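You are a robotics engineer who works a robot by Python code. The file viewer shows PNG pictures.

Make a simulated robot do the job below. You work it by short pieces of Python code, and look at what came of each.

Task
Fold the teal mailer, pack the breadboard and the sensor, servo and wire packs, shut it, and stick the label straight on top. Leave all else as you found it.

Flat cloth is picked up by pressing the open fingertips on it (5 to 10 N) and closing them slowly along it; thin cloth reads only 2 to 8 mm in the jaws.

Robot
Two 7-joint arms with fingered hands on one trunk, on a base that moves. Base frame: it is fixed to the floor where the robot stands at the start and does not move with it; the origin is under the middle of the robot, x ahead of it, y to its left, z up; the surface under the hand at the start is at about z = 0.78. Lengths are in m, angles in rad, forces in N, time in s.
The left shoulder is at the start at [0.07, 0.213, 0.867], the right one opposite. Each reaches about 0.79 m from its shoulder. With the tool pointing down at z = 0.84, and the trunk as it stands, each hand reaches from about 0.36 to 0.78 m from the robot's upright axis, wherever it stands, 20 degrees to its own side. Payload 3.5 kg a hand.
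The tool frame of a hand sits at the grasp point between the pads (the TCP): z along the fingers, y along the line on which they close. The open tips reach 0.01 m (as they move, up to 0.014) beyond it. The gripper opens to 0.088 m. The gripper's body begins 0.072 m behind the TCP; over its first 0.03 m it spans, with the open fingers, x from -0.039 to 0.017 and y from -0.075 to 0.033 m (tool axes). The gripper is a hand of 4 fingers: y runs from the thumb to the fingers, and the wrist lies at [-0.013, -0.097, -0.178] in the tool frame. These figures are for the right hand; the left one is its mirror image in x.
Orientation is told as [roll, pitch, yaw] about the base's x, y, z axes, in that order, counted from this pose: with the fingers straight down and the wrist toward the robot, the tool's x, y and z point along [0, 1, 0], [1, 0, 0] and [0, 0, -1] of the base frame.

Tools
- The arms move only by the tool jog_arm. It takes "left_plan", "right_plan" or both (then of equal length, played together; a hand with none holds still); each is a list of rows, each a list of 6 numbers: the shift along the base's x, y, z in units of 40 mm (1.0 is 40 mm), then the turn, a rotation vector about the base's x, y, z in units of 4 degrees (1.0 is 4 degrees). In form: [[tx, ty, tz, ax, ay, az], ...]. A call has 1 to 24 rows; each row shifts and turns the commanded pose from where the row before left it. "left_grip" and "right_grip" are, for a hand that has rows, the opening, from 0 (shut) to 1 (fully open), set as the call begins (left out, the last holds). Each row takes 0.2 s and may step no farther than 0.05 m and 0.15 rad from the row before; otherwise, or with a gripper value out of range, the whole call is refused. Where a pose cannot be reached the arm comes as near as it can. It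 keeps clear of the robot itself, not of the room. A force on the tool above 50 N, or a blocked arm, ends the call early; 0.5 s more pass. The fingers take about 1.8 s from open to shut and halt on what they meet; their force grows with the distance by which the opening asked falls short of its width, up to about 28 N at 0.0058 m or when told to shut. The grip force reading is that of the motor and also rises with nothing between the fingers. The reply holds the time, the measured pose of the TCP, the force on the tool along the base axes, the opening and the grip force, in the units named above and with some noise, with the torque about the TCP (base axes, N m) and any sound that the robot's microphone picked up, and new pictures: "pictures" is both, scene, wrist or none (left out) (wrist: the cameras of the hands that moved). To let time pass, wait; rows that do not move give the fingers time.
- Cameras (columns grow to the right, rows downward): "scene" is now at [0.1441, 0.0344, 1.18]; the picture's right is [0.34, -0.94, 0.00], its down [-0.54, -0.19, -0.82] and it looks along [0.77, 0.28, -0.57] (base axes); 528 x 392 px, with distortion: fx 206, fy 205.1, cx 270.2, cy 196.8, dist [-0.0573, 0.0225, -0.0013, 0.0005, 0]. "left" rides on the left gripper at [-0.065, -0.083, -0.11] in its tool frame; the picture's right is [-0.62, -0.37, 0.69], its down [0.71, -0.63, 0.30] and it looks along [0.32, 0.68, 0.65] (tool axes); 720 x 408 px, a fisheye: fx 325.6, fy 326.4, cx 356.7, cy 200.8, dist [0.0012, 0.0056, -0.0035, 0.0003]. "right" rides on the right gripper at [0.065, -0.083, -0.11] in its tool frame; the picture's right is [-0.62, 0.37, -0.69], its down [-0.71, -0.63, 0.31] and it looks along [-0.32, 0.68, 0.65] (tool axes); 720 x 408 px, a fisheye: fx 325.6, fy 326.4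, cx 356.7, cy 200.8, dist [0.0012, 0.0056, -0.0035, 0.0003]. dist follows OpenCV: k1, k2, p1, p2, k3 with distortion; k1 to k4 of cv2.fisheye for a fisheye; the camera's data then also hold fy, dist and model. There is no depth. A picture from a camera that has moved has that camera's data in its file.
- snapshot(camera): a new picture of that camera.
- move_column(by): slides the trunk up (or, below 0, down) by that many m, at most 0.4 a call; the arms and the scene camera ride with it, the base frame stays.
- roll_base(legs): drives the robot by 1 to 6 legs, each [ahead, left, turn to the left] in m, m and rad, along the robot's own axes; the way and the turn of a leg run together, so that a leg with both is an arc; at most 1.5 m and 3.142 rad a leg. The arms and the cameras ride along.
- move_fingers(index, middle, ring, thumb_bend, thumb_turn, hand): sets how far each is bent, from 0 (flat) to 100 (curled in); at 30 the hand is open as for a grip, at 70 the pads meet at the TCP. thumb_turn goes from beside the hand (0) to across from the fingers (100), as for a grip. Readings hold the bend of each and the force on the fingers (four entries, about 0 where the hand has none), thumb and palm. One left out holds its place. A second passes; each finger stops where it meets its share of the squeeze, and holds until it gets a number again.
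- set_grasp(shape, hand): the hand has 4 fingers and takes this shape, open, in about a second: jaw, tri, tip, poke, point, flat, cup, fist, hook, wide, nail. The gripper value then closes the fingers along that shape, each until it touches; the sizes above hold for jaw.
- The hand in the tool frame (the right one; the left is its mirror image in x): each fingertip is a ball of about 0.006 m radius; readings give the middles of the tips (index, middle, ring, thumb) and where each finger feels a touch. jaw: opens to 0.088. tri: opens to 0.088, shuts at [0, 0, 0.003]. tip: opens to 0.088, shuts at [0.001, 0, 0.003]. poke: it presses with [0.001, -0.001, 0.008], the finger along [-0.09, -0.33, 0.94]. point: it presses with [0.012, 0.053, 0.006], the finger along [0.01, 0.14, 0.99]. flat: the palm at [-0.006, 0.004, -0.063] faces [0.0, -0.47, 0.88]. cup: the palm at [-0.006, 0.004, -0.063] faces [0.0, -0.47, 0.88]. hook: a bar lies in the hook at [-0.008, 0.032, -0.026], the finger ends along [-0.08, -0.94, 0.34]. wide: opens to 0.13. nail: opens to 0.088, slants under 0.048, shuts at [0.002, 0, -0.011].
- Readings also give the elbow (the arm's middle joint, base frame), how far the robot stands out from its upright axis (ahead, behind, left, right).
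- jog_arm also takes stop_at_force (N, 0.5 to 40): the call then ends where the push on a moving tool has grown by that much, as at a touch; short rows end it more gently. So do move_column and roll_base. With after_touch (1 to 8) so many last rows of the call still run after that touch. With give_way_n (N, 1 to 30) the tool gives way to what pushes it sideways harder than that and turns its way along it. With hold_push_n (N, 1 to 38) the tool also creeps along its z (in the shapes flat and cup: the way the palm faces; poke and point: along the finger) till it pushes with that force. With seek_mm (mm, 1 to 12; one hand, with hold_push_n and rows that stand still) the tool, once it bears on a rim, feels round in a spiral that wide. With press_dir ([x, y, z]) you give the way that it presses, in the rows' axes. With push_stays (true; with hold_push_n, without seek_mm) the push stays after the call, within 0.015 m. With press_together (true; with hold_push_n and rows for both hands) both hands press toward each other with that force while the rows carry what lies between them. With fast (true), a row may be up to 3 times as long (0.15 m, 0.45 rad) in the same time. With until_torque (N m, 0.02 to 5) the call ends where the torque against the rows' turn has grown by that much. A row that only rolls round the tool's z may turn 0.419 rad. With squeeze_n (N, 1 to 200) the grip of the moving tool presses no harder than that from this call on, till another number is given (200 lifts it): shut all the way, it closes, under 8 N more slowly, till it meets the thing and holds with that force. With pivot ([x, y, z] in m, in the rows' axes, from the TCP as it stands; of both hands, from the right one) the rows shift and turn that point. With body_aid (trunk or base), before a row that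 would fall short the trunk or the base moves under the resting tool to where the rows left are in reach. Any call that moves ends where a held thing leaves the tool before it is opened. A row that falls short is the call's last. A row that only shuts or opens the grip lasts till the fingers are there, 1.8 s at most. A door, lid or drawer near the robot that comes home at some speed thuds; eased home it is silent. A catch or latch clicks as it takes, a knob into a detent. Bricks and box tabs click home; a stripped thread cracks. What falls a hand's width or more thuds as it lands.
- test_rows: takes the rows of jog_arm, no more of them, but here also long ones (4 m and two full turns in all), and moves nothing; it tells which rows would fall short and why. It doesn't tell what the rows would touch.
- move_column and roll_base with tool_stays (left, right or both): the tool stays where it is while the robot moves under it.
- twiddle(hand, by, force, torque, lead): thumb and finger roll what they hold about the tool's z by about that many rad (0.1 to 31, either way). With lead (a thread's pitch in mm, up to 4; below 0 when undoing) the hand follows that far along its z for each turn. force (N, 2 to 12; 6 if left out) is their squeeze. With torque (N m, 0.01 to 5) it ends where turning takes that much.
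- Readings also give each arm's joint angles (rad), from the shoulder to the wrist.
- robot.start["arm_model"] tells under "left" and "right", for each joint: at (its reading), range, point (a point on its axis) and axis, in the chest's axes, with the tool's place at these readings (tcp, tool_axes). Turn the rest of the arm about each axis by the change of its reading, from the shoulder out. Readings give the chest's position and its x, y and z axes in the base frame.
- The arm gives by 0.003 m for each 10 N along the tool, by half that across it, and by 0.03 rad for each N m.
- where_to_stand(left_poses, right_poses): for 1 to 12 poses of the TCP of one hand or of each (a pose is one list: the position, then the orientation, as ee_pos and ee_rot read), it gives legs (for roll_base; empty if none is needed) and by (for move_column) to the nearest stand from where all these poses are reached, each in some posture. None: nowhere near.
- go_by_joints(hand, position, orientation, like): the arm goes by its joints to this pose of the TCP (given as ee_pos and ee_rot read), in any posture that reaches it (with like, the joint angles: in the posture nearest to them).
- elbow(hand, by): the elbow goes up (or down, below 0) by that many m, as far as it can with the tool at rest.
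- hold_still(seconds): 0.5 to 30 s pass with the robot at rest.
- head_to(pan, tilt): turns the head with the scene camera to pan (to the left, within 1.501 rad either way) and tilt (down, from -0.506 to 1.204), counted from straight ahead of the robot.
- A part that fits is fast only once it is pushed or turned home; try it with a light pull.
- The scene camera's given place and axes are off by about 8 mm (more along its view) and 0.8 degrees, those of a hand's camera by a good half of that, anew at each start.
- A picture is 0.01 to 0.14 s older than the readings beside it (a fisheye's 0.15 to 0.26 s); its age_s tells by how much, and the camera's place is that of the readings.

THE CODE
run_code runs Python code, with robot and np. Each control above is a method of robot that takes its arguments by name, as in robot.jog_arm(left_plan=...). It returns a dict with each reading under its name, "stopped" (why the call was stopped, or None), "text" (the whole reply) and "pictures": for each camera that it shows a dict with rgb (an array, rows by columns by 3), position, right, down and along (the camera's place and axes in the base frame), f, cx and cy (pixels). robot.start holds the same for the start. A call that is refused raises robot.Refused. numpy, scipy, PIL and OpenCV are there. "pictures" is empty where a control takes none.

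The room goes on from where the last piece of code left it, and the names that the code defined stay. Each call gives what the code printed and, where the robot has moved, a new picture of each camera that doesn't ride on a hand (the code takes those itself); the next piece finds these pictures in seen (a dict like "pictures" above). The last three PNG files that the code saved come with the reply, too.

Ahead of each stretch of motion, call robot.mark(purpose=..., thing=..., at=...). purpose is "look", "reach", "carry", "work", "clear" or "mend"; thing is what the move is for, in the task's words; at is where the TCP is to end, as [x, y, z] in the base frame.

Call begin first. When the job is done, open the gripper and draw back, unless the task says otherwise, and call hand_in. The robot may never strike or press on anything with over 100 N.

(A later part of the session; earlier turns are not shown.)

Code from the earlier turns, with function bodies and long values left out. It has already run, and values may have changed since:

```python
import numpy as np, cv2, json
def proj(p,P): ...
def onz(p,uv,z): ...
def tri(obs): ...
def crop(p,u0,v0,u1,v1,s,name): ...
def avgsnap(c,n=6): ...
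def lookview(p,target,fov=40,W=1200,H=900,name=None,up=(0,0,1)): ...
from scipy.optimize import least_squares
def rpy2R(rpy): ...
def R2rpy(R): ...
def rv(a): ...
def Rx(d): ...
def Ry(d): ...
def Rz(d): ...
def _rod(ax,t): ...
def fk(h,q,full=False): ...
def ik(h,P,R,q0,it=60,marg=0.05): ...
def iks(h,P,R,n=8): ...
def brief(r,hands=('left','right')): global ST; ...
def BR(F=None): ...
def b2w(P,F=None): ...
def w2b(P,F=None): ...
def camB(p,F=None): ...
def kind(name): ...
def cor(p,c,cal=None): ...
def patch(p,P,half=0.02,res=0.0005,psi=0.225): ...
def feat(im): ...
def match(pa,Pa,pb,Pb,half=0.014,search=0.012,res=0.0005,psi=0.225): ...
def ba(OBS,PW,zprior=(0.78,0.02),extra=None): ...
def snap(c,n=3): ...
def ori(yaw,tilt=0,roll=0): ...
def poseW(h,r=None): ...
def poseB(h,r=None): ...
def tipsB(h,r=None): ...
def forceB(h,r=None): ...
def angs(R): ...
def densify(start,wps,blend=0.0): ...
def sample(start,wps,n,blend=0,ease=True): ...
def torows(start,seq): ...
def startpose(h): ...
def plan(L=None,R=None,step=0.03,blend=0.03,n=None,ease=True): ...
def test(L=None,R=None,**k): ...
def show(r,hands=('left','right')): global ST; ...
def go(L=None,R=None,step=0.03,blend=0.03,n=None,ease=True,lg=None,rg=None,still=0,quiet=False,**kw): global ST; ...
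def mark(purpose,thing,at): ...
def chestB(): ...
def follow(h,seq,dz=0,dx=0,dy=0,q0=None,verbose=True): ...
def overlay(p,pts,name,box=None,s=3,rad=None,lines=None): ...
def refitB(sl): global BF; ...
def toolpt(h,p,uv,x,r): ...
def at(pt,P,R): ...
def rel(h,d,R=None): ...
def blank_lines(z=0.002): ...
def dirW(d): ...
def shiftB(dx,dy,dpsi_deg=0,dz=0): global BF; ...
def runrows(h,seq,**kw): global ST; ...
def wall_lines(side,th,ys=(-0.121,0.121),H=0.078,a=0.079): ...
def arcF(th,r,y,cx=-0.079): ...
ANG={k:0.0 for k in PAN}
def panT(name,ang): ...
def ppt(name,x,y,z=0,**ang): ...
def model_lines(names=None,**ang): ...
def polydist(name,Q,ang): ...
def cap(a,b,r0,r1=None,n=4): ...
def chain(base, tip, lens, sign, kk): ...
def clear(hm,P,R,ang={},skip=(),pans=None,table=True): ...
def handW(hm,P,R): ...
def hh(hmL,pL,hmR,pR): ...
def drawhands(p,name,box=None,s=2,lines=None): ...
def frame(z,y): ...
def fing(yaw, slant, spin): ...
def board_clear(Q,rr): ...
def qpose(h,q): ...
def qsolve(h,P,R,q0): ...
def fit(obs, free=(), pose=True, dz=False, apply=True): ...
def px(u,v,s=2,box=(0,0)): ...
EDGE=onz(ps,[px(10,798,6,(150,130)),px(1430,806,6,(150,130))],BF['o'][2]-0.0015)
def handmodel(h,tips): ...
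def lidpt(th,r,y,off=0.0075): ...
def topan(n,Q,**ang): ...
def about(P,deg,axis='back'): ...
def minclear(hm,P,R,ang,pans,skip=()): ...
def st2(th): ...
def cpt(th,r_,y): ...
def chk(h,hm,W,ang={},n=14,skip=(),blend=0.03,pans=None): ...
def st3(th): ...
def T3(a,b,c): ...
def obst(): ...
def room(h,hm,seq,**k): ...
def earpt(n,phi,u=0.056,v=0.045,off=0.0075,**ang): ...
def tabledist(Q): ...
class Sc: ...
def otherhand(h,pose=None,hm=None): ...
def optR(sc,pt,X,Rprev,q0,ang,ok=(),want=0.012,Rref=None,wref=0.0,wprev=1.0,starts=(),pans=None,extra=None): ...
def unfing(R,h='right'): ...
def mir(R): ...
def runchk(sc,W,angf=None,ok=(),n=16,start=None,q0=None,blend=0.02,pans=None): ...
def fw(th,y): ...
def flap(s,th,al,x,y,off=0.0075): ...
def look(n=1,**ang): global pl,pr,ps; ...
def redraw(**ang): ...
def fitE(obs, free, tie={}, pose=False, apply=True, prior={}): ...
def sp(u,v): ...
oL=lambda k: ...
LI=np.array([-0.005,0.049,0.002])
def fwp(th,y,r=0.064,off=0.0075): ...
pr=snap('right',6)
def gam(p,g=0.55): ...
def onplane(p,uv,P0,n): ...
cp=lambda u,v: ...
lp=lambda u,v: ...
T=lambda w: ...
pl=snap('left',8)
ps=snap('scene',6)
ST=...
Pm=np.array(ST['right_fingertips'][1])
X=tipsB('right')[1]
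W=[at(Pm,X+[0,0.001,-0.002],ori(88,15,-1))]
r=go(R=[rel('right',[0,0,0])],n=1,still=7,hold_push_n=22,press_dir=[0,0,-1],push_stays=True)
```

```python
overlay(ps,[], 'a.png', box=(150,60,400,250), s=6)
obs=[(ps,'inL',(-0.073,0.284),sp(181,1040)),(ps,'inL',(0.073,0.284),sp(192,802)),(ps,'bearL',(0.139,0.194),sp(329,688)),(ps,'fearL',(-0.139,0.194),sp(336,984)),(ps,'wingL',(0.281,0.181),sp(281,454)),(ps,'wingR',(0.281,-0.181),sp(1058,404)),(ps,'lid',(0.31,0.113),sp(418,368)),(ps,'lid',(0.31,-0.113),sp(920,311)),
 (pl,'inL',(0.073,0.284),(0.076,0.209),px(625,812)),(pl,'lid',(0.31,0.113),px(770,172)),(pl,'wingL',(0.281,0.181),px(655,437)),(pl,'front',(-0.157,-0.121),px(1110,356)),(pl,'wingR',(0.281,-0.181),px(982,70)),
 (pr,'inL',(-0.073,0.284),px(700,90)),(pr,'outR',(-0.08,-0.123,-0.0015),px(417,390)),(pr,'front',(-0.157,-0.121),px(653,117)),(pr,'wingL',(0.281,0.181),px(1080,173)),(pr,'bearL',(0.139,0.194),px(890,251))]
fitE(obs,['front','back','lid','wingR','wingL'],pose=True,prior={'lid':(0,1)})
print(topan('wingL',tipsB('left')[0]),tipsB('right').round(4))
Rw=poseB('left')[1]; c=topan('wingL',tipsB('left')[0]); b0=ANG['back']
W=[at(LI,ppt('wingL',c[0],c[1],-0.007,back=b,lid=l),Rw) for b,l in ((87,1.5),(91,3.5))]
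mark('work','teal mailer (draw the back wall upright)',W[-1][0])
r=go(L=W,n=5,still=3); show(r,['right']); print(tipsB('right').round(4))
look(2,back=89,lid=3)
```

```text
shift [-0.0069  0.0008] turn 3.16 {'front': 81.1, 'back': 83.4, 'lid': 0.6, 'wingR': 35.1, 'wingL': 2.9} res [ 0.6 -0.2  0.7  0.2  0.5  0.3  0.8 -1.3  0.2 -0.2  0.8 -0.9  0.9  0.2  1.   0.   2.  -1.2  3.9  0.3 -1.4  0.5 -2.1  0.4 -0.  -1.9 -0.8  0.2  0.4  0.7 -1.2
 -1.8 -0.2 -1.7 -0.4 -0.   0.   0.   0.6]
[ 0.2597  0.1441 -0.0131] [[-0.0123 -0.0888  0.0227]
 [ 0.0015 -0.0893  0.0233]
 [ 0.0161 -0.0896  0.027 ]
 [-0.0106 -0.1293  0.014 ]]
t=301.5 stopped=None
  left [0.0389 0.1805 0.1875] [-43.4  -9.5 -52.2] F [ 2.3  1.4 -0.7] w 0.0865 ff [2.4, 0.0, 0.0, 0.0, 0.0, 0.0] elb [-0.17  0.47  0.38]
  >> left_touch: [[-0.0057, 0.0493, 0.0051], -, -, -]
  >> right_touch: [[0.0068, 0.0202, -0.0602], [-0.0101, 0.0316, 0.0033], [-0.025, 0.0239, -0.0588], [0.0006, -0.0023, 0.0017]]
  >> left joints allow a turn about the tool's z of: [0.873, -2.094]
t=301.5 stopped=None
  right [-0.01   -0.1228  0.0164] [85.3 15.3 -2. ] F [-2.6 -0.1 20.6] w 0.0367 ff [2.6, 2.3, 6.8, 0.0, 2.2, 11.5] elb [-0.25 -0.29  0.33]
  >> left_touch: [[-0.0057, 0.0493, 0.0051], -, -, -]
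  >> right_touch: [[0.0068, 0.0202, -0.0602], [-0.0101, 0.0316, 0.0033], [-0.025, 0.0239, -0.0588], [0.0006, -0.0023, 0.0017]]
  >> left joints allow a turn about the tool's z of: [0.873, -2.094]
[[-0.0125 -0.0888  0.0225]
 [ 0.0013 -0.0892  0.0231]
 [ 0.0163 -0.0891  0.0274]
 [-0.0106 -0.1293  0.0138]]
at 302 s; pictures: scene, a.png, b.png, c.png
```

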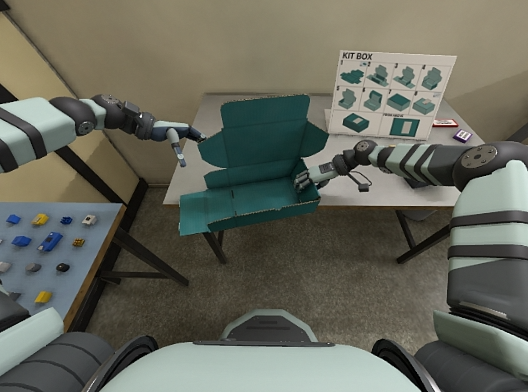

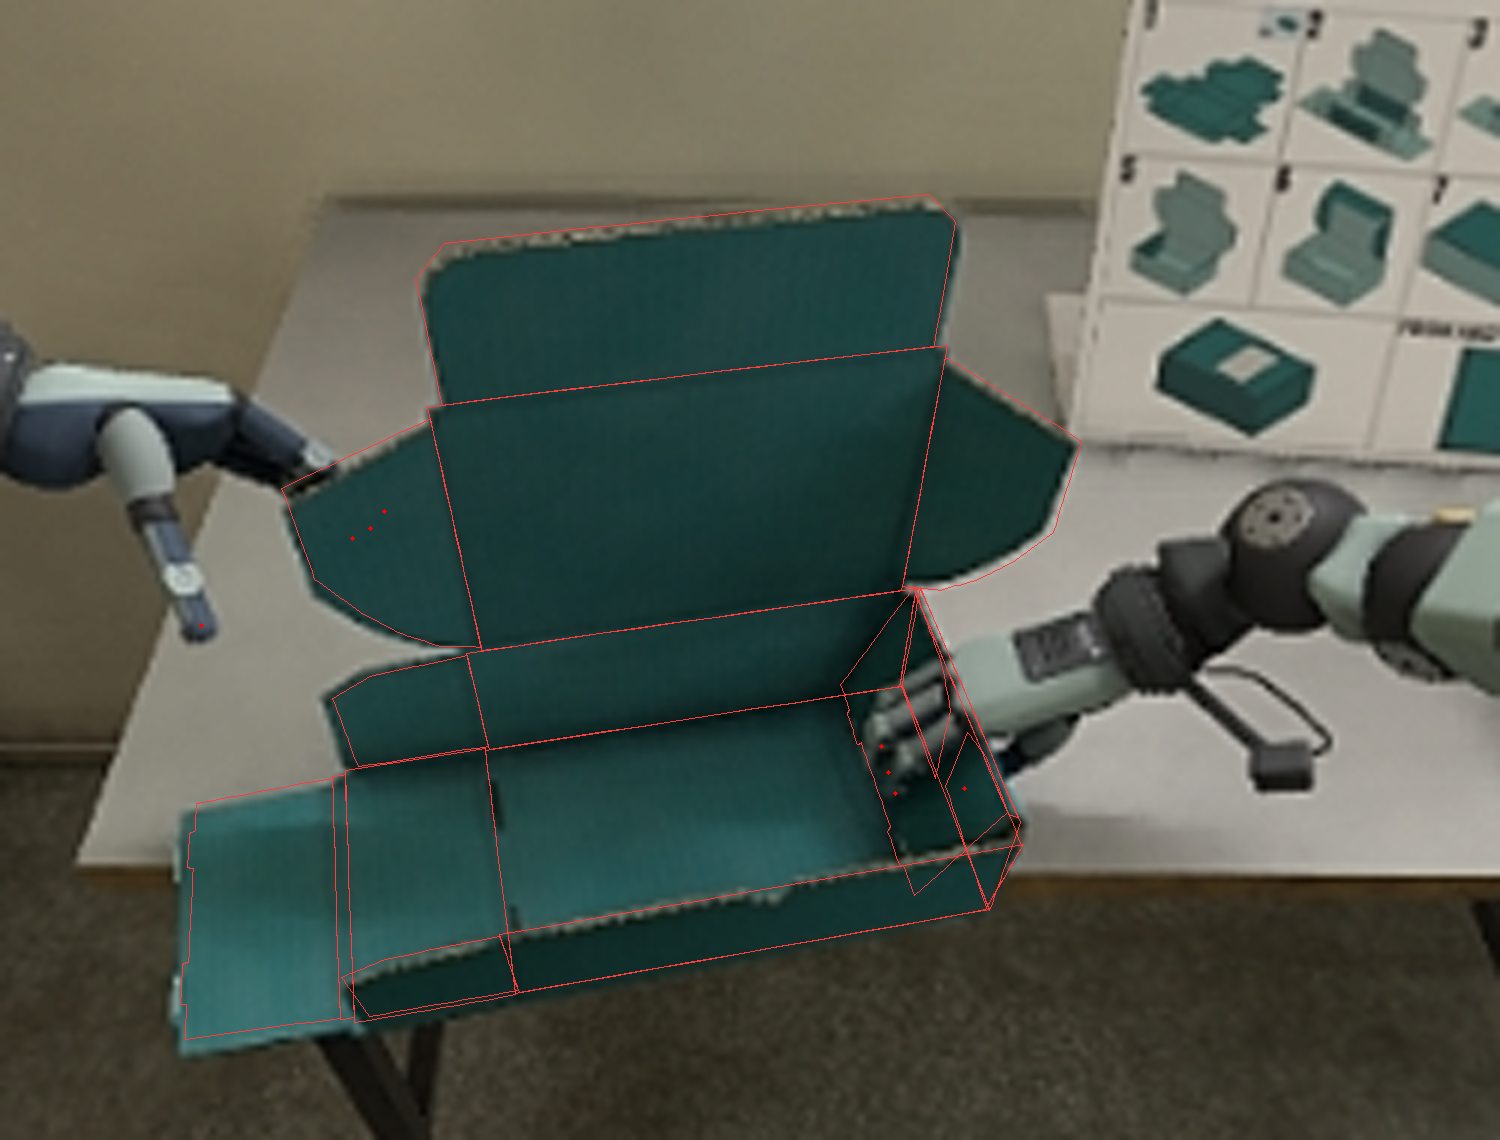

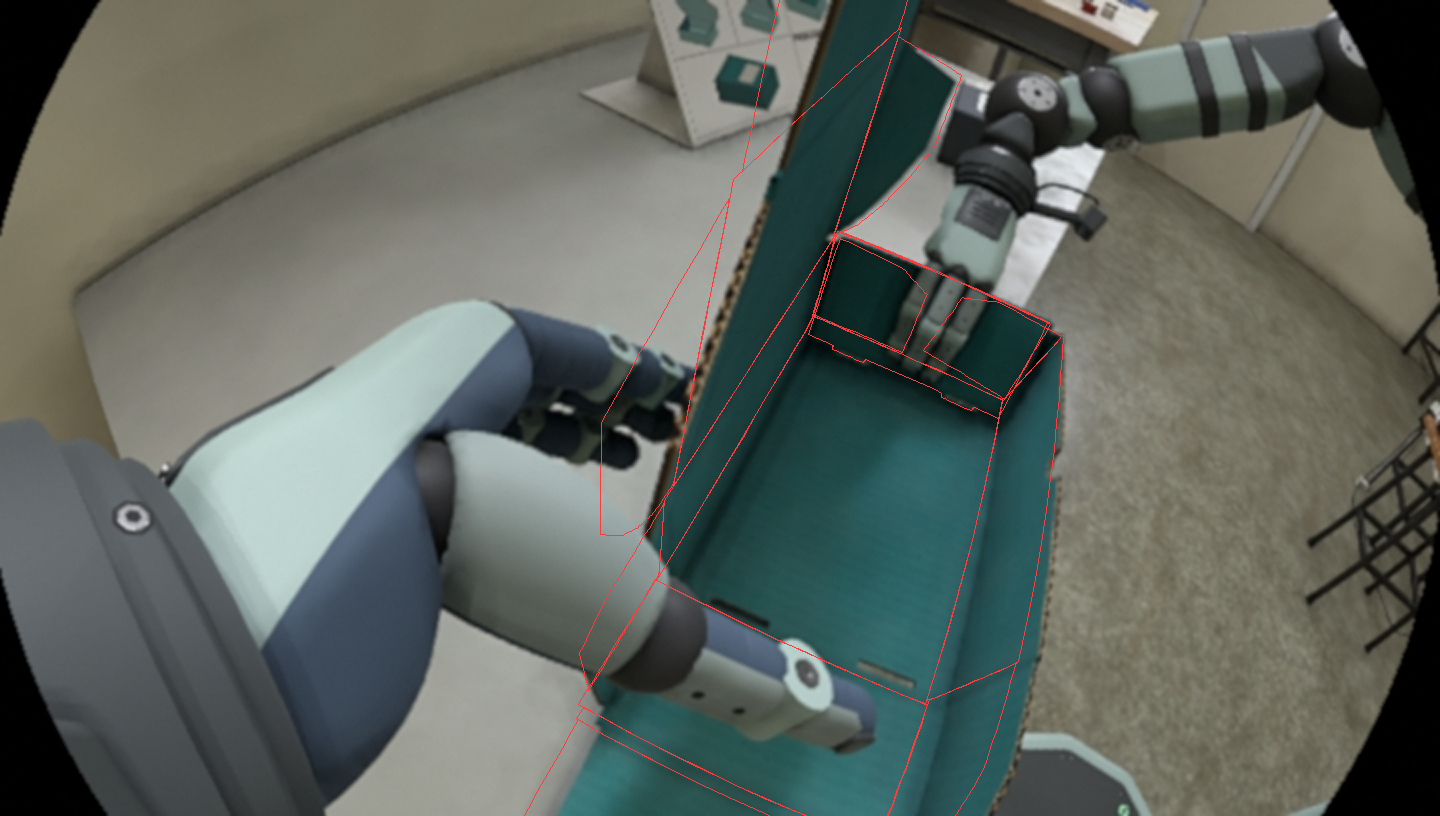

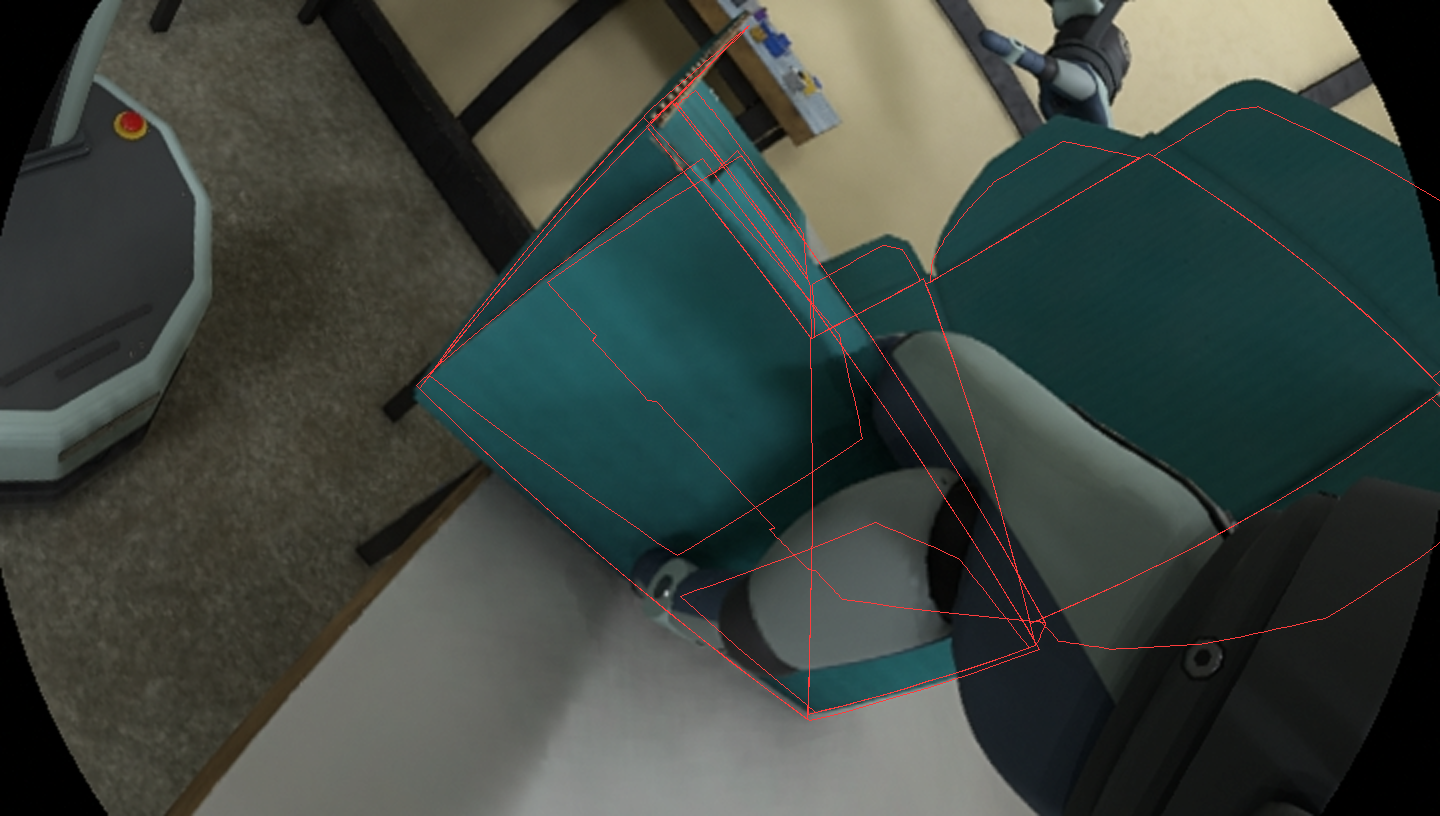

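```python
pl=snap('left',6); ps=snap('scene',6); pr=snap('right',4)
overlay(gam(pl,0.45),[],'a.png',box=(385,95,545,235),s=8)
overlay(gam(ps),[],'b.png',box=(165,135,335,245),s=9)
overlay(gam(pr),[],'c.png',box=(190,0,480,230),s=5)
```

```text
at 302 s; pictures: a.png, b.png, c.png
```

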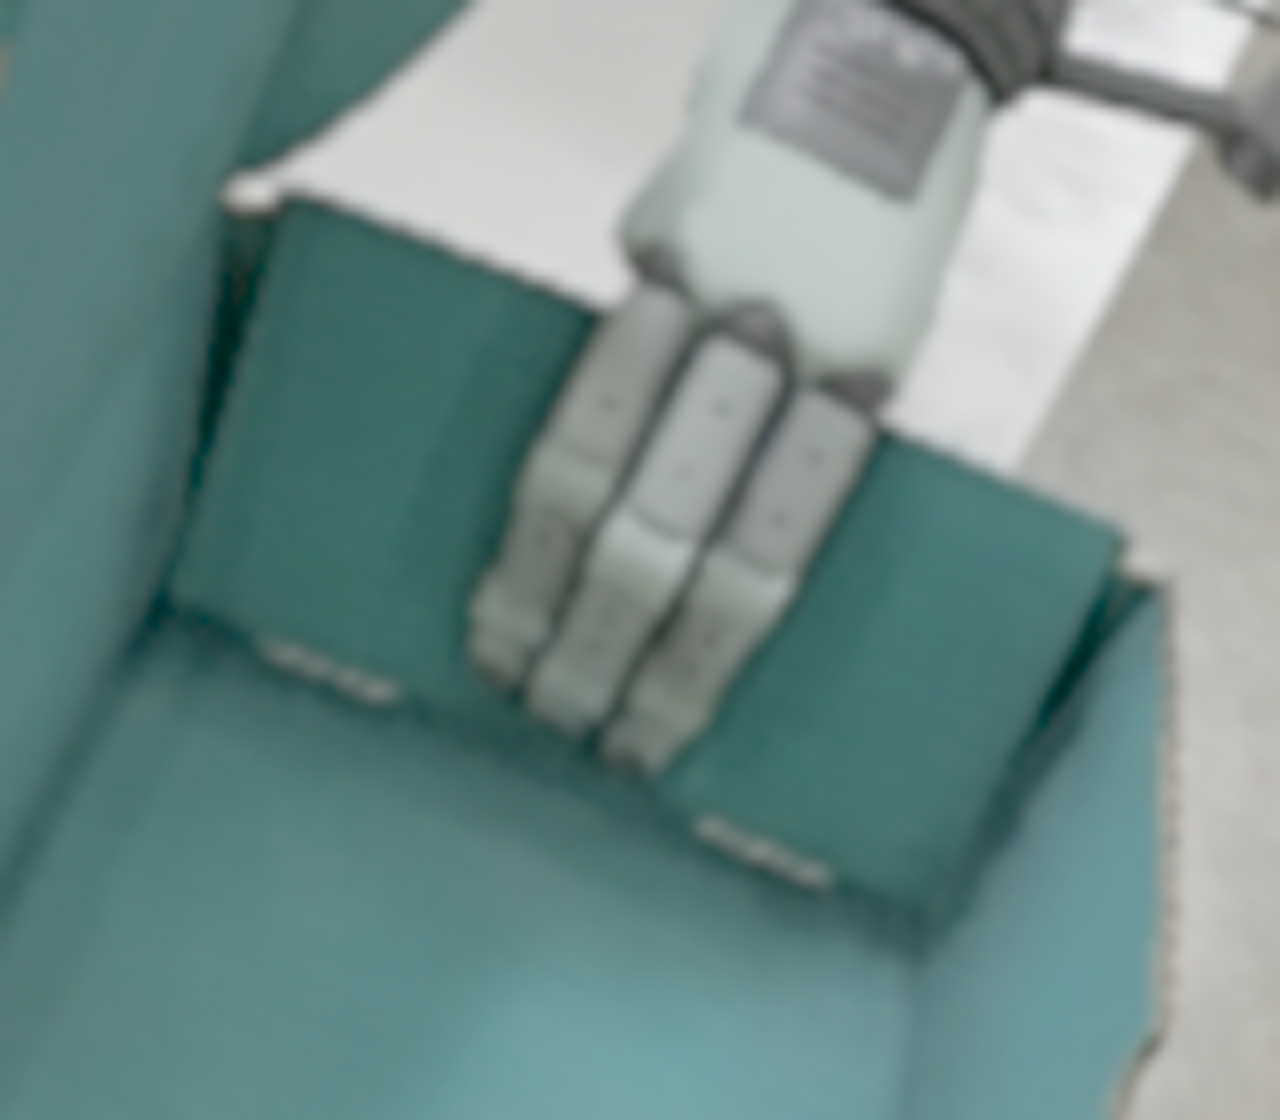

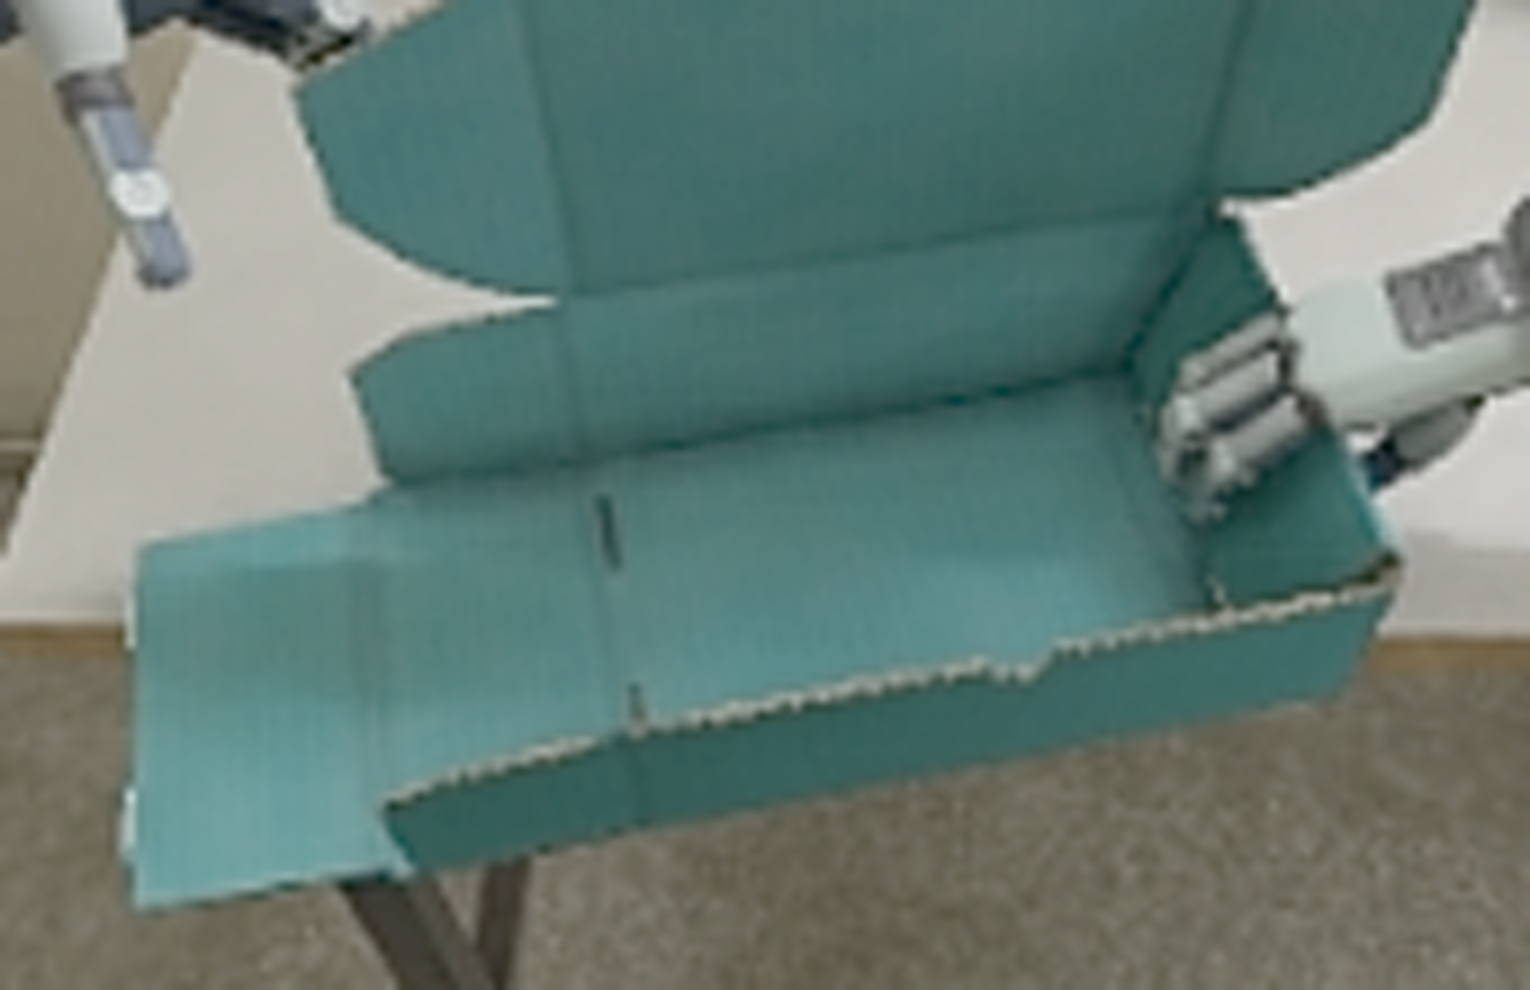

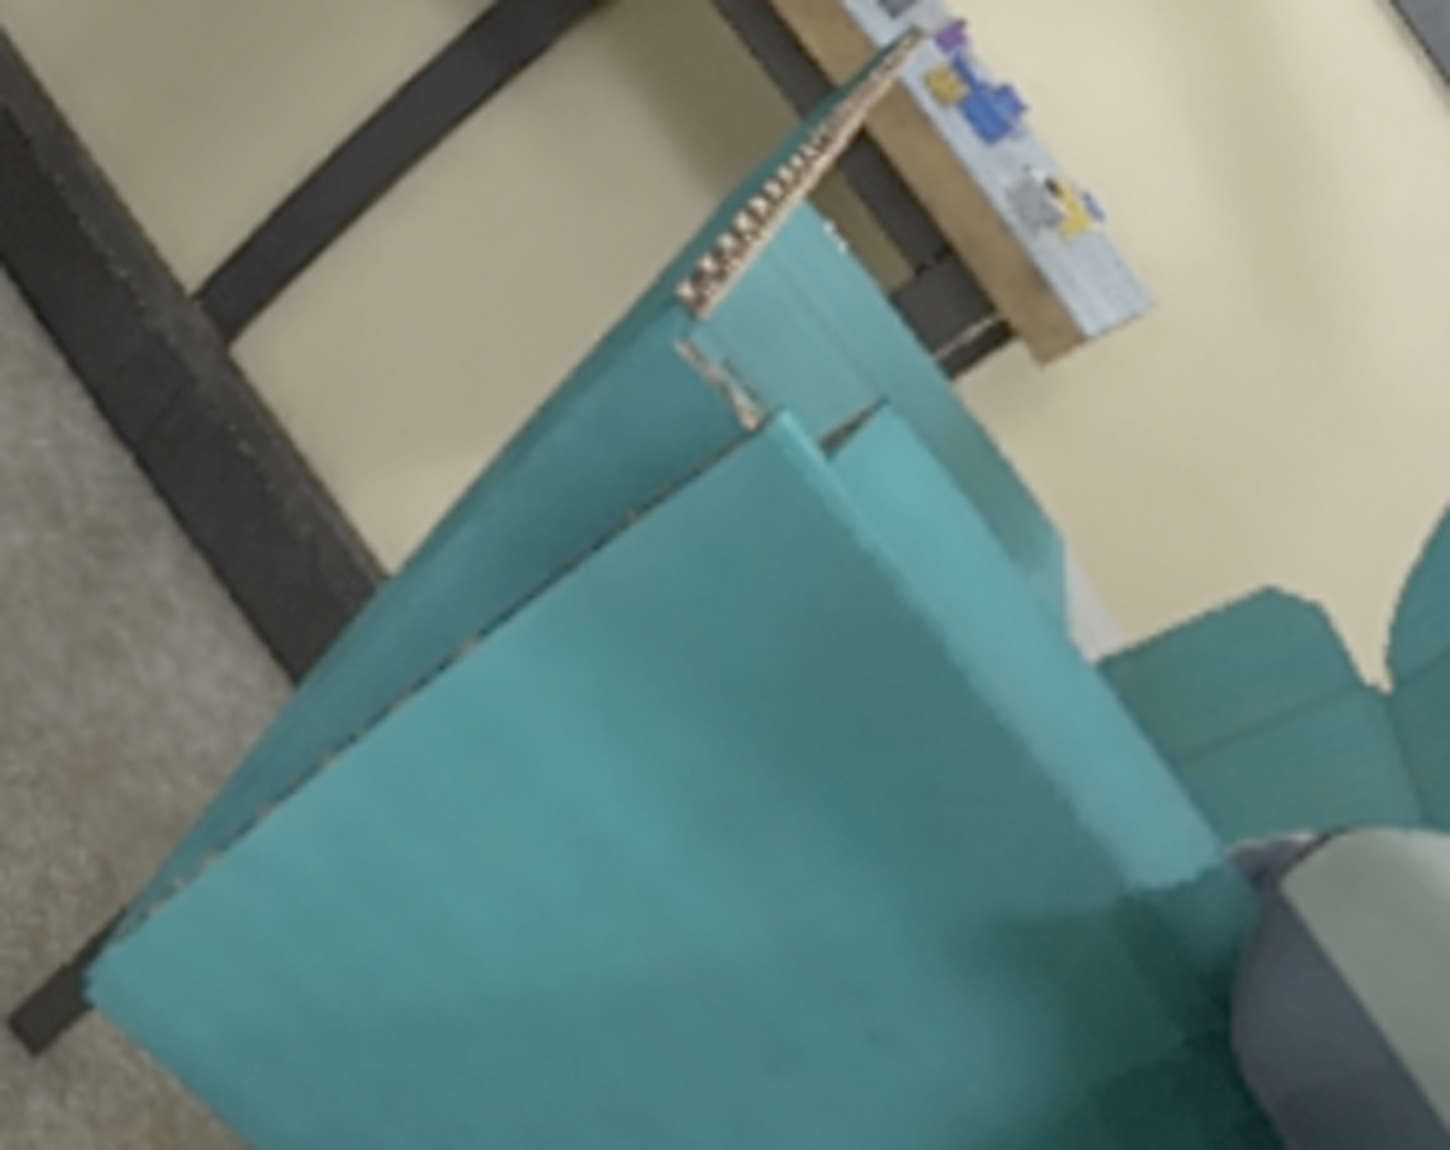

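```python
Rw=poseB('left')[1]
W=[at(LI,ppt('wingL',0.258,0.150,-0.012,back=83,lid=0,wingL=0),Rw),at(LI,ppt('wingL',0.250,0.215,-0.012,back=83,lid=0,wingL=0),Rw),at(LI,[0.135,0.245,0.13],ori(-48,-2,-42))]
mark('clear','teal mailer (lid)',W[-1][0])
r=go(L=W,step=0.026,blend=0.012)
PR,RR=poseB('right'); piv=np.array([PR[0],PR[1],0]); dg=-9
mark('mend','teal mailer (turn it back square)',PR)
r=go(R=[(PR,Rz(dg-0.5)@RR)],n=5,still=3,hold_push_n=15,press_dir=[0,0,-1],push_stays=True)
sh=piv-Rz(dg)@piv; shiftB(sh[0],sh[1],dg)
ANG.update(back=83,lid=2,wingL=5,brR=60,inR=100)
look(3)
```

```text
t=303.4 stopped=None
  left [0.1018 0.2843 0.1318] [-47.9  -2.1 -41.7] F [0.1 0.2 0.7] w 0.088 ff [0.0, 0.0, 0.1, 0.0, 0.0, 0.0] elb [-0.15  0.46  0.34]
  >> right_touch: [[0.0084, 0.0203, -0.0599], [-0.0102, 0.0302, 0.0027], [-0.0251, 0.0243, -0.0581], [0.0014, -0.0033, 0.002]]
  >> left joints allow a turn about the tool's z of: [0.349, -2.269]
t=305.3 stopped=None
  right [-0.0091 -0.1231  0.0178] [76.2 15.3 -1.9] F [-1.7 -0.2 14.4] w 0.036 ff [0.1, 1.8, 8.1, 0.1, 4.4, 6.7] elb [-0.26 -0.29  0.35]
  >> right_touch: [-, [-0.0103, 0.0311, 0.0042], [-0.0266, 0.0242, -0.0582], [-0.0003, -0.0035, 0.0026]]
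  >> right joints allow a turn about the tool's z of: [5.585, -2.443]
at 305 s; pictures: scene, a.png, b.png, c.png
```

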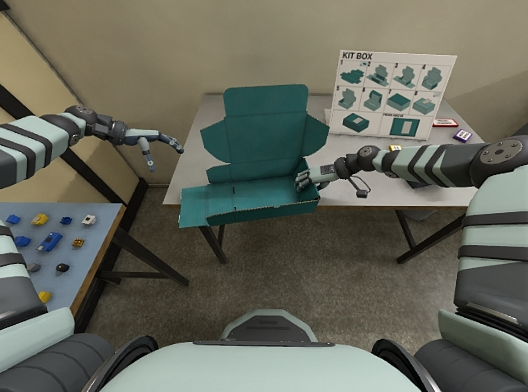

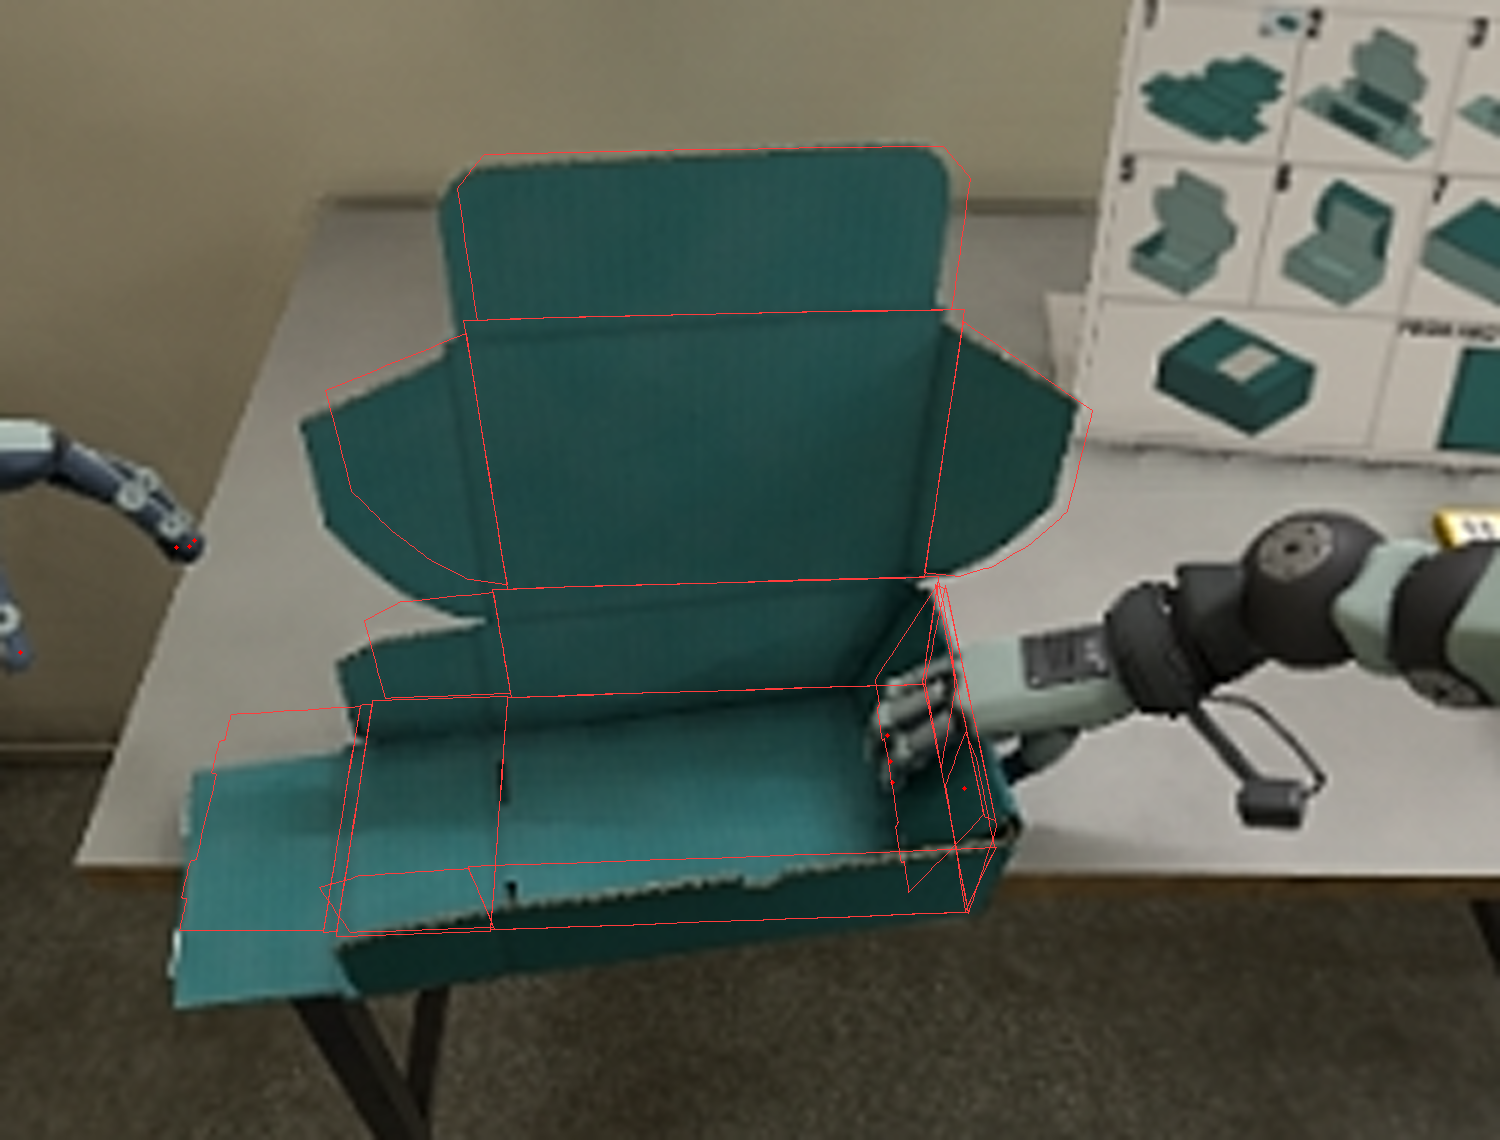

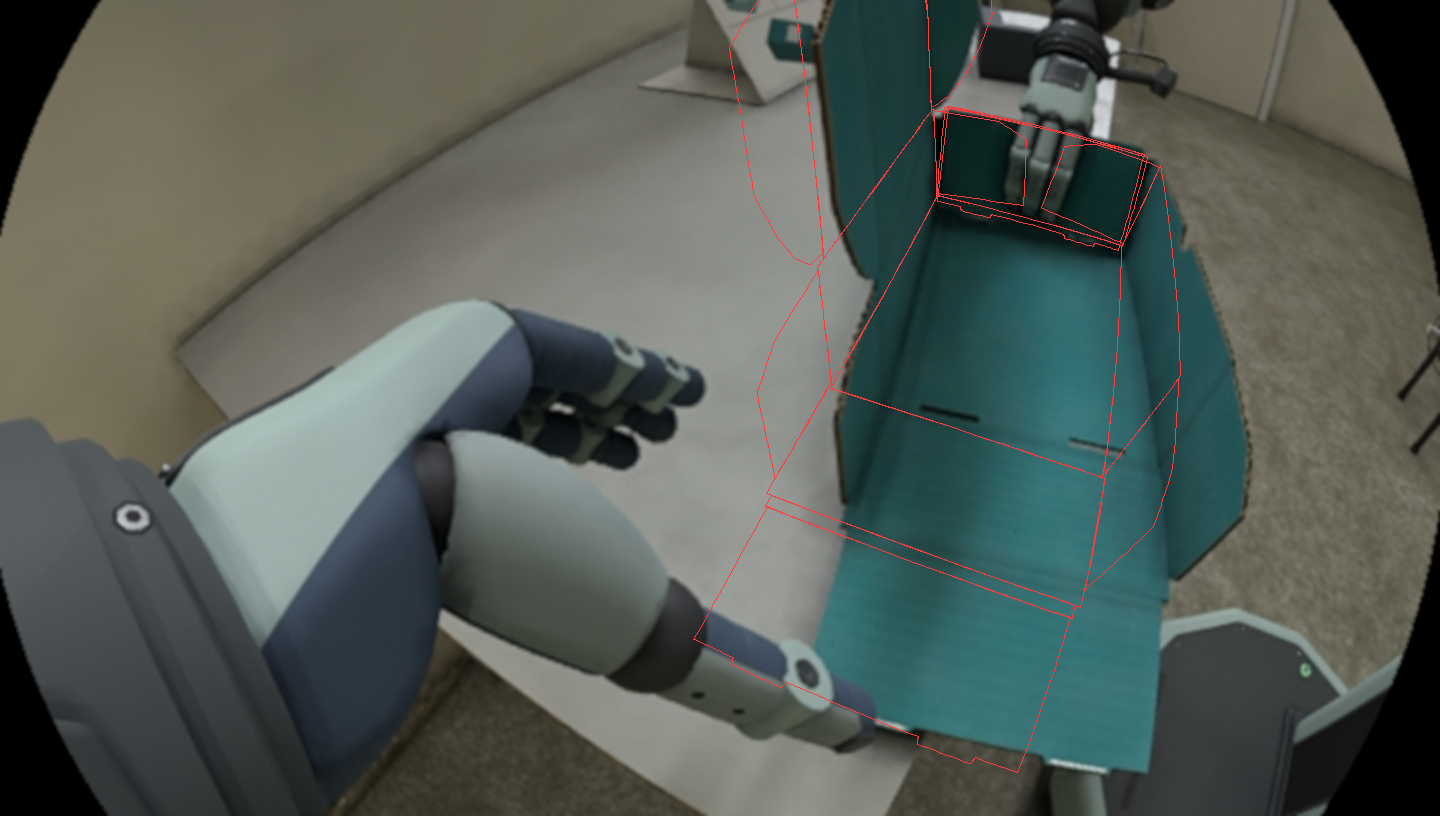

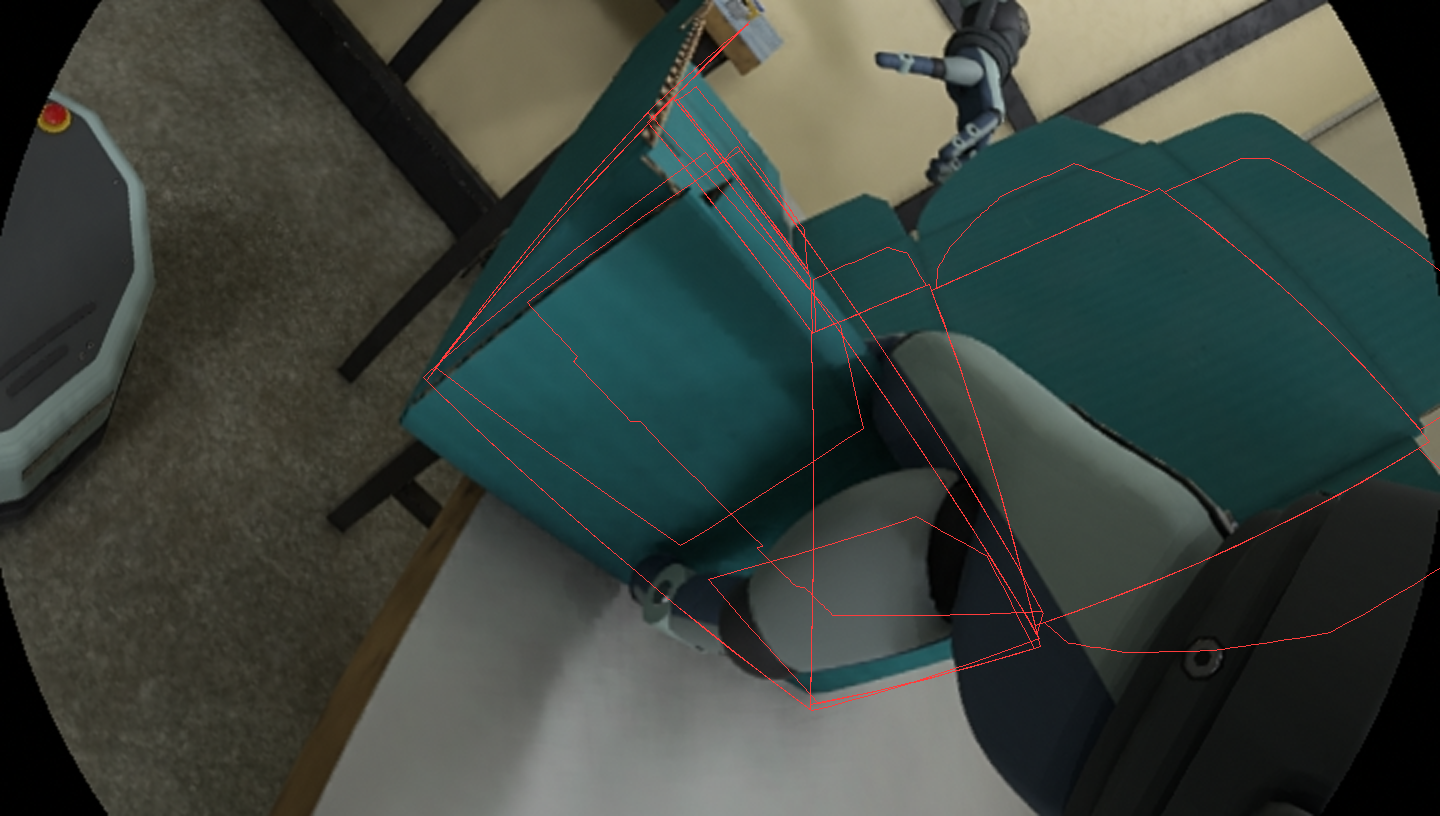

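```python
def fit6(obs,free,prior={},apply=True,piv=(0,-0.123,0)):
    piv=np.array(piv)
    def f(x):
        ang=dict(zip(free,x[5:])); Rm=Rz(x[2]); Rt=Rx(x[3])@Ry(x[4]); res=[]
        T=lambda n,a:b2w(Rm@(Rt@(ppt(n,a[0],a[1],a[2] if len(a)>2 else 0,**ang)-piv)+piv)+[x[0],x[1],0])
        for o in obs: res+=list(proj(o[0],T(o[1],o[2]))-o[3])
        return np.r_[res,x[4]/0.5,[(ang[k]-v)/s_ for k,(v,s_) in prior.items()]]
    s=least_squares(f,np.r_[0,0,0,0,0,[ANG[k] for k in free]],x_scale=np.r_[.001,.001,.5,.5,.5,np.ones(len(free))]); x=s.x
    print('shift',x[:2].round(4),'turn %.2f roll %.2f pitch %.2f'%tuple(x[2:5]),dict(zip(free,x[5:].round(1).tolist())),'res',s.fun.round(1))
    if apply: shiftB(x[0],x[1],x[2]); ANG.update(dict(zip(free,x[5:])))
obs=[(ps,'inL',(-0.073,0.284),sp(174,1009)),(ps,'inL',(0.073,0.284),sp(194,773)),(ps,'bearL',(0.139,0.194),sp(335,663)),(ps,'fearL',(-0.139,0.194),sp(332,947)),(ps,'wingL',(0.281,0.181),sp(299,425)),(ps,'wingR',(0.281,-0.181),sp(1078,406)),(ps,'lid',(0.31,0.113),sp(443,342)),(ps,'lid',(0.31,-0.113),sp(940,310)),
 (pl,'inL',(-0.073,0.284),px(1148,772)),(pl,'fearL',(-0.082,0.194),px(1176,580)),(pl,'fearL',(-0.139,0.194),px(1246,516)),(pl,'bearL',(0.082,0.194),px(846,503)),(pl,'bearL',(0.139,0.194),px(838,420)),(pl,'wingL',(0.281,0.181),px(818,40)),(pl,'front',(-0.157,-0.121),px(1162,163)),(pl,'base',(0.042,0.117),px(950,413)),(pl,'base',(-0.042,0.117),px(1098,447)),
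 (pr,'outR',(-0.08,-0.123,-0.0015),px(402,421)),(pr,'front',(-0.157,-0.121),px(645,131)),(pr,'wingL',(0.281,0.181),px(1063,115)),(pr,'bearL',(0.139,0.194),px(866,194))]
fit6(obs,['front','back','lid','wingR','wingL','bearL','fearL'],prior={'lid':(1,2),'bearL':(0,2),'fearL':(0,2)})
print(w2b(EDGE),angs(poseB('right')[1]),tipsB('right').round(3))
redraw()
```

```text
shift [-0.0152 -0.0017] turn 7.52 roll 1.39 pitch -0.05 {'front': 81.2, 'back': 82.7, 'lid': 1.1, 'wingR': 40.8, 'wingL': 1.8, 'bearL': -0.8, 'fearL': -1.5} res [ 0.8  0.2  0.6  0.5  0.7  0.2  1.1  1.4 -0.  -0.5 -0.3 -0.3  0.1  0.4  1.2 -0.7 -0.4 -0.9 -1.6  0.9  0.9 -1.7 -0.3  2.3 -0.4 -0.4 -0.3 -1.  -2.5 -3.1 -0.4
  0.2 -0.3 -0.2  0.1 -1.6 -1.   0.5 -1.8 -0.3 -0.3 -0.7 -0.1  0.  -0.4 -0.8]
[[ 0.0258  0.321  -0.0015]
 [-0.0898 -0.3082 -0.0015]] [77.6 15.3 -1.9] [[-0.008 -0.087  0.024]
 [ 0.006 -0.089  0.025]
 [ 0.021 -0.091  0.029]
 [-0.01  -0.128  0.013]]
at 305 s; pictures: a.png, b.png, c.png
```

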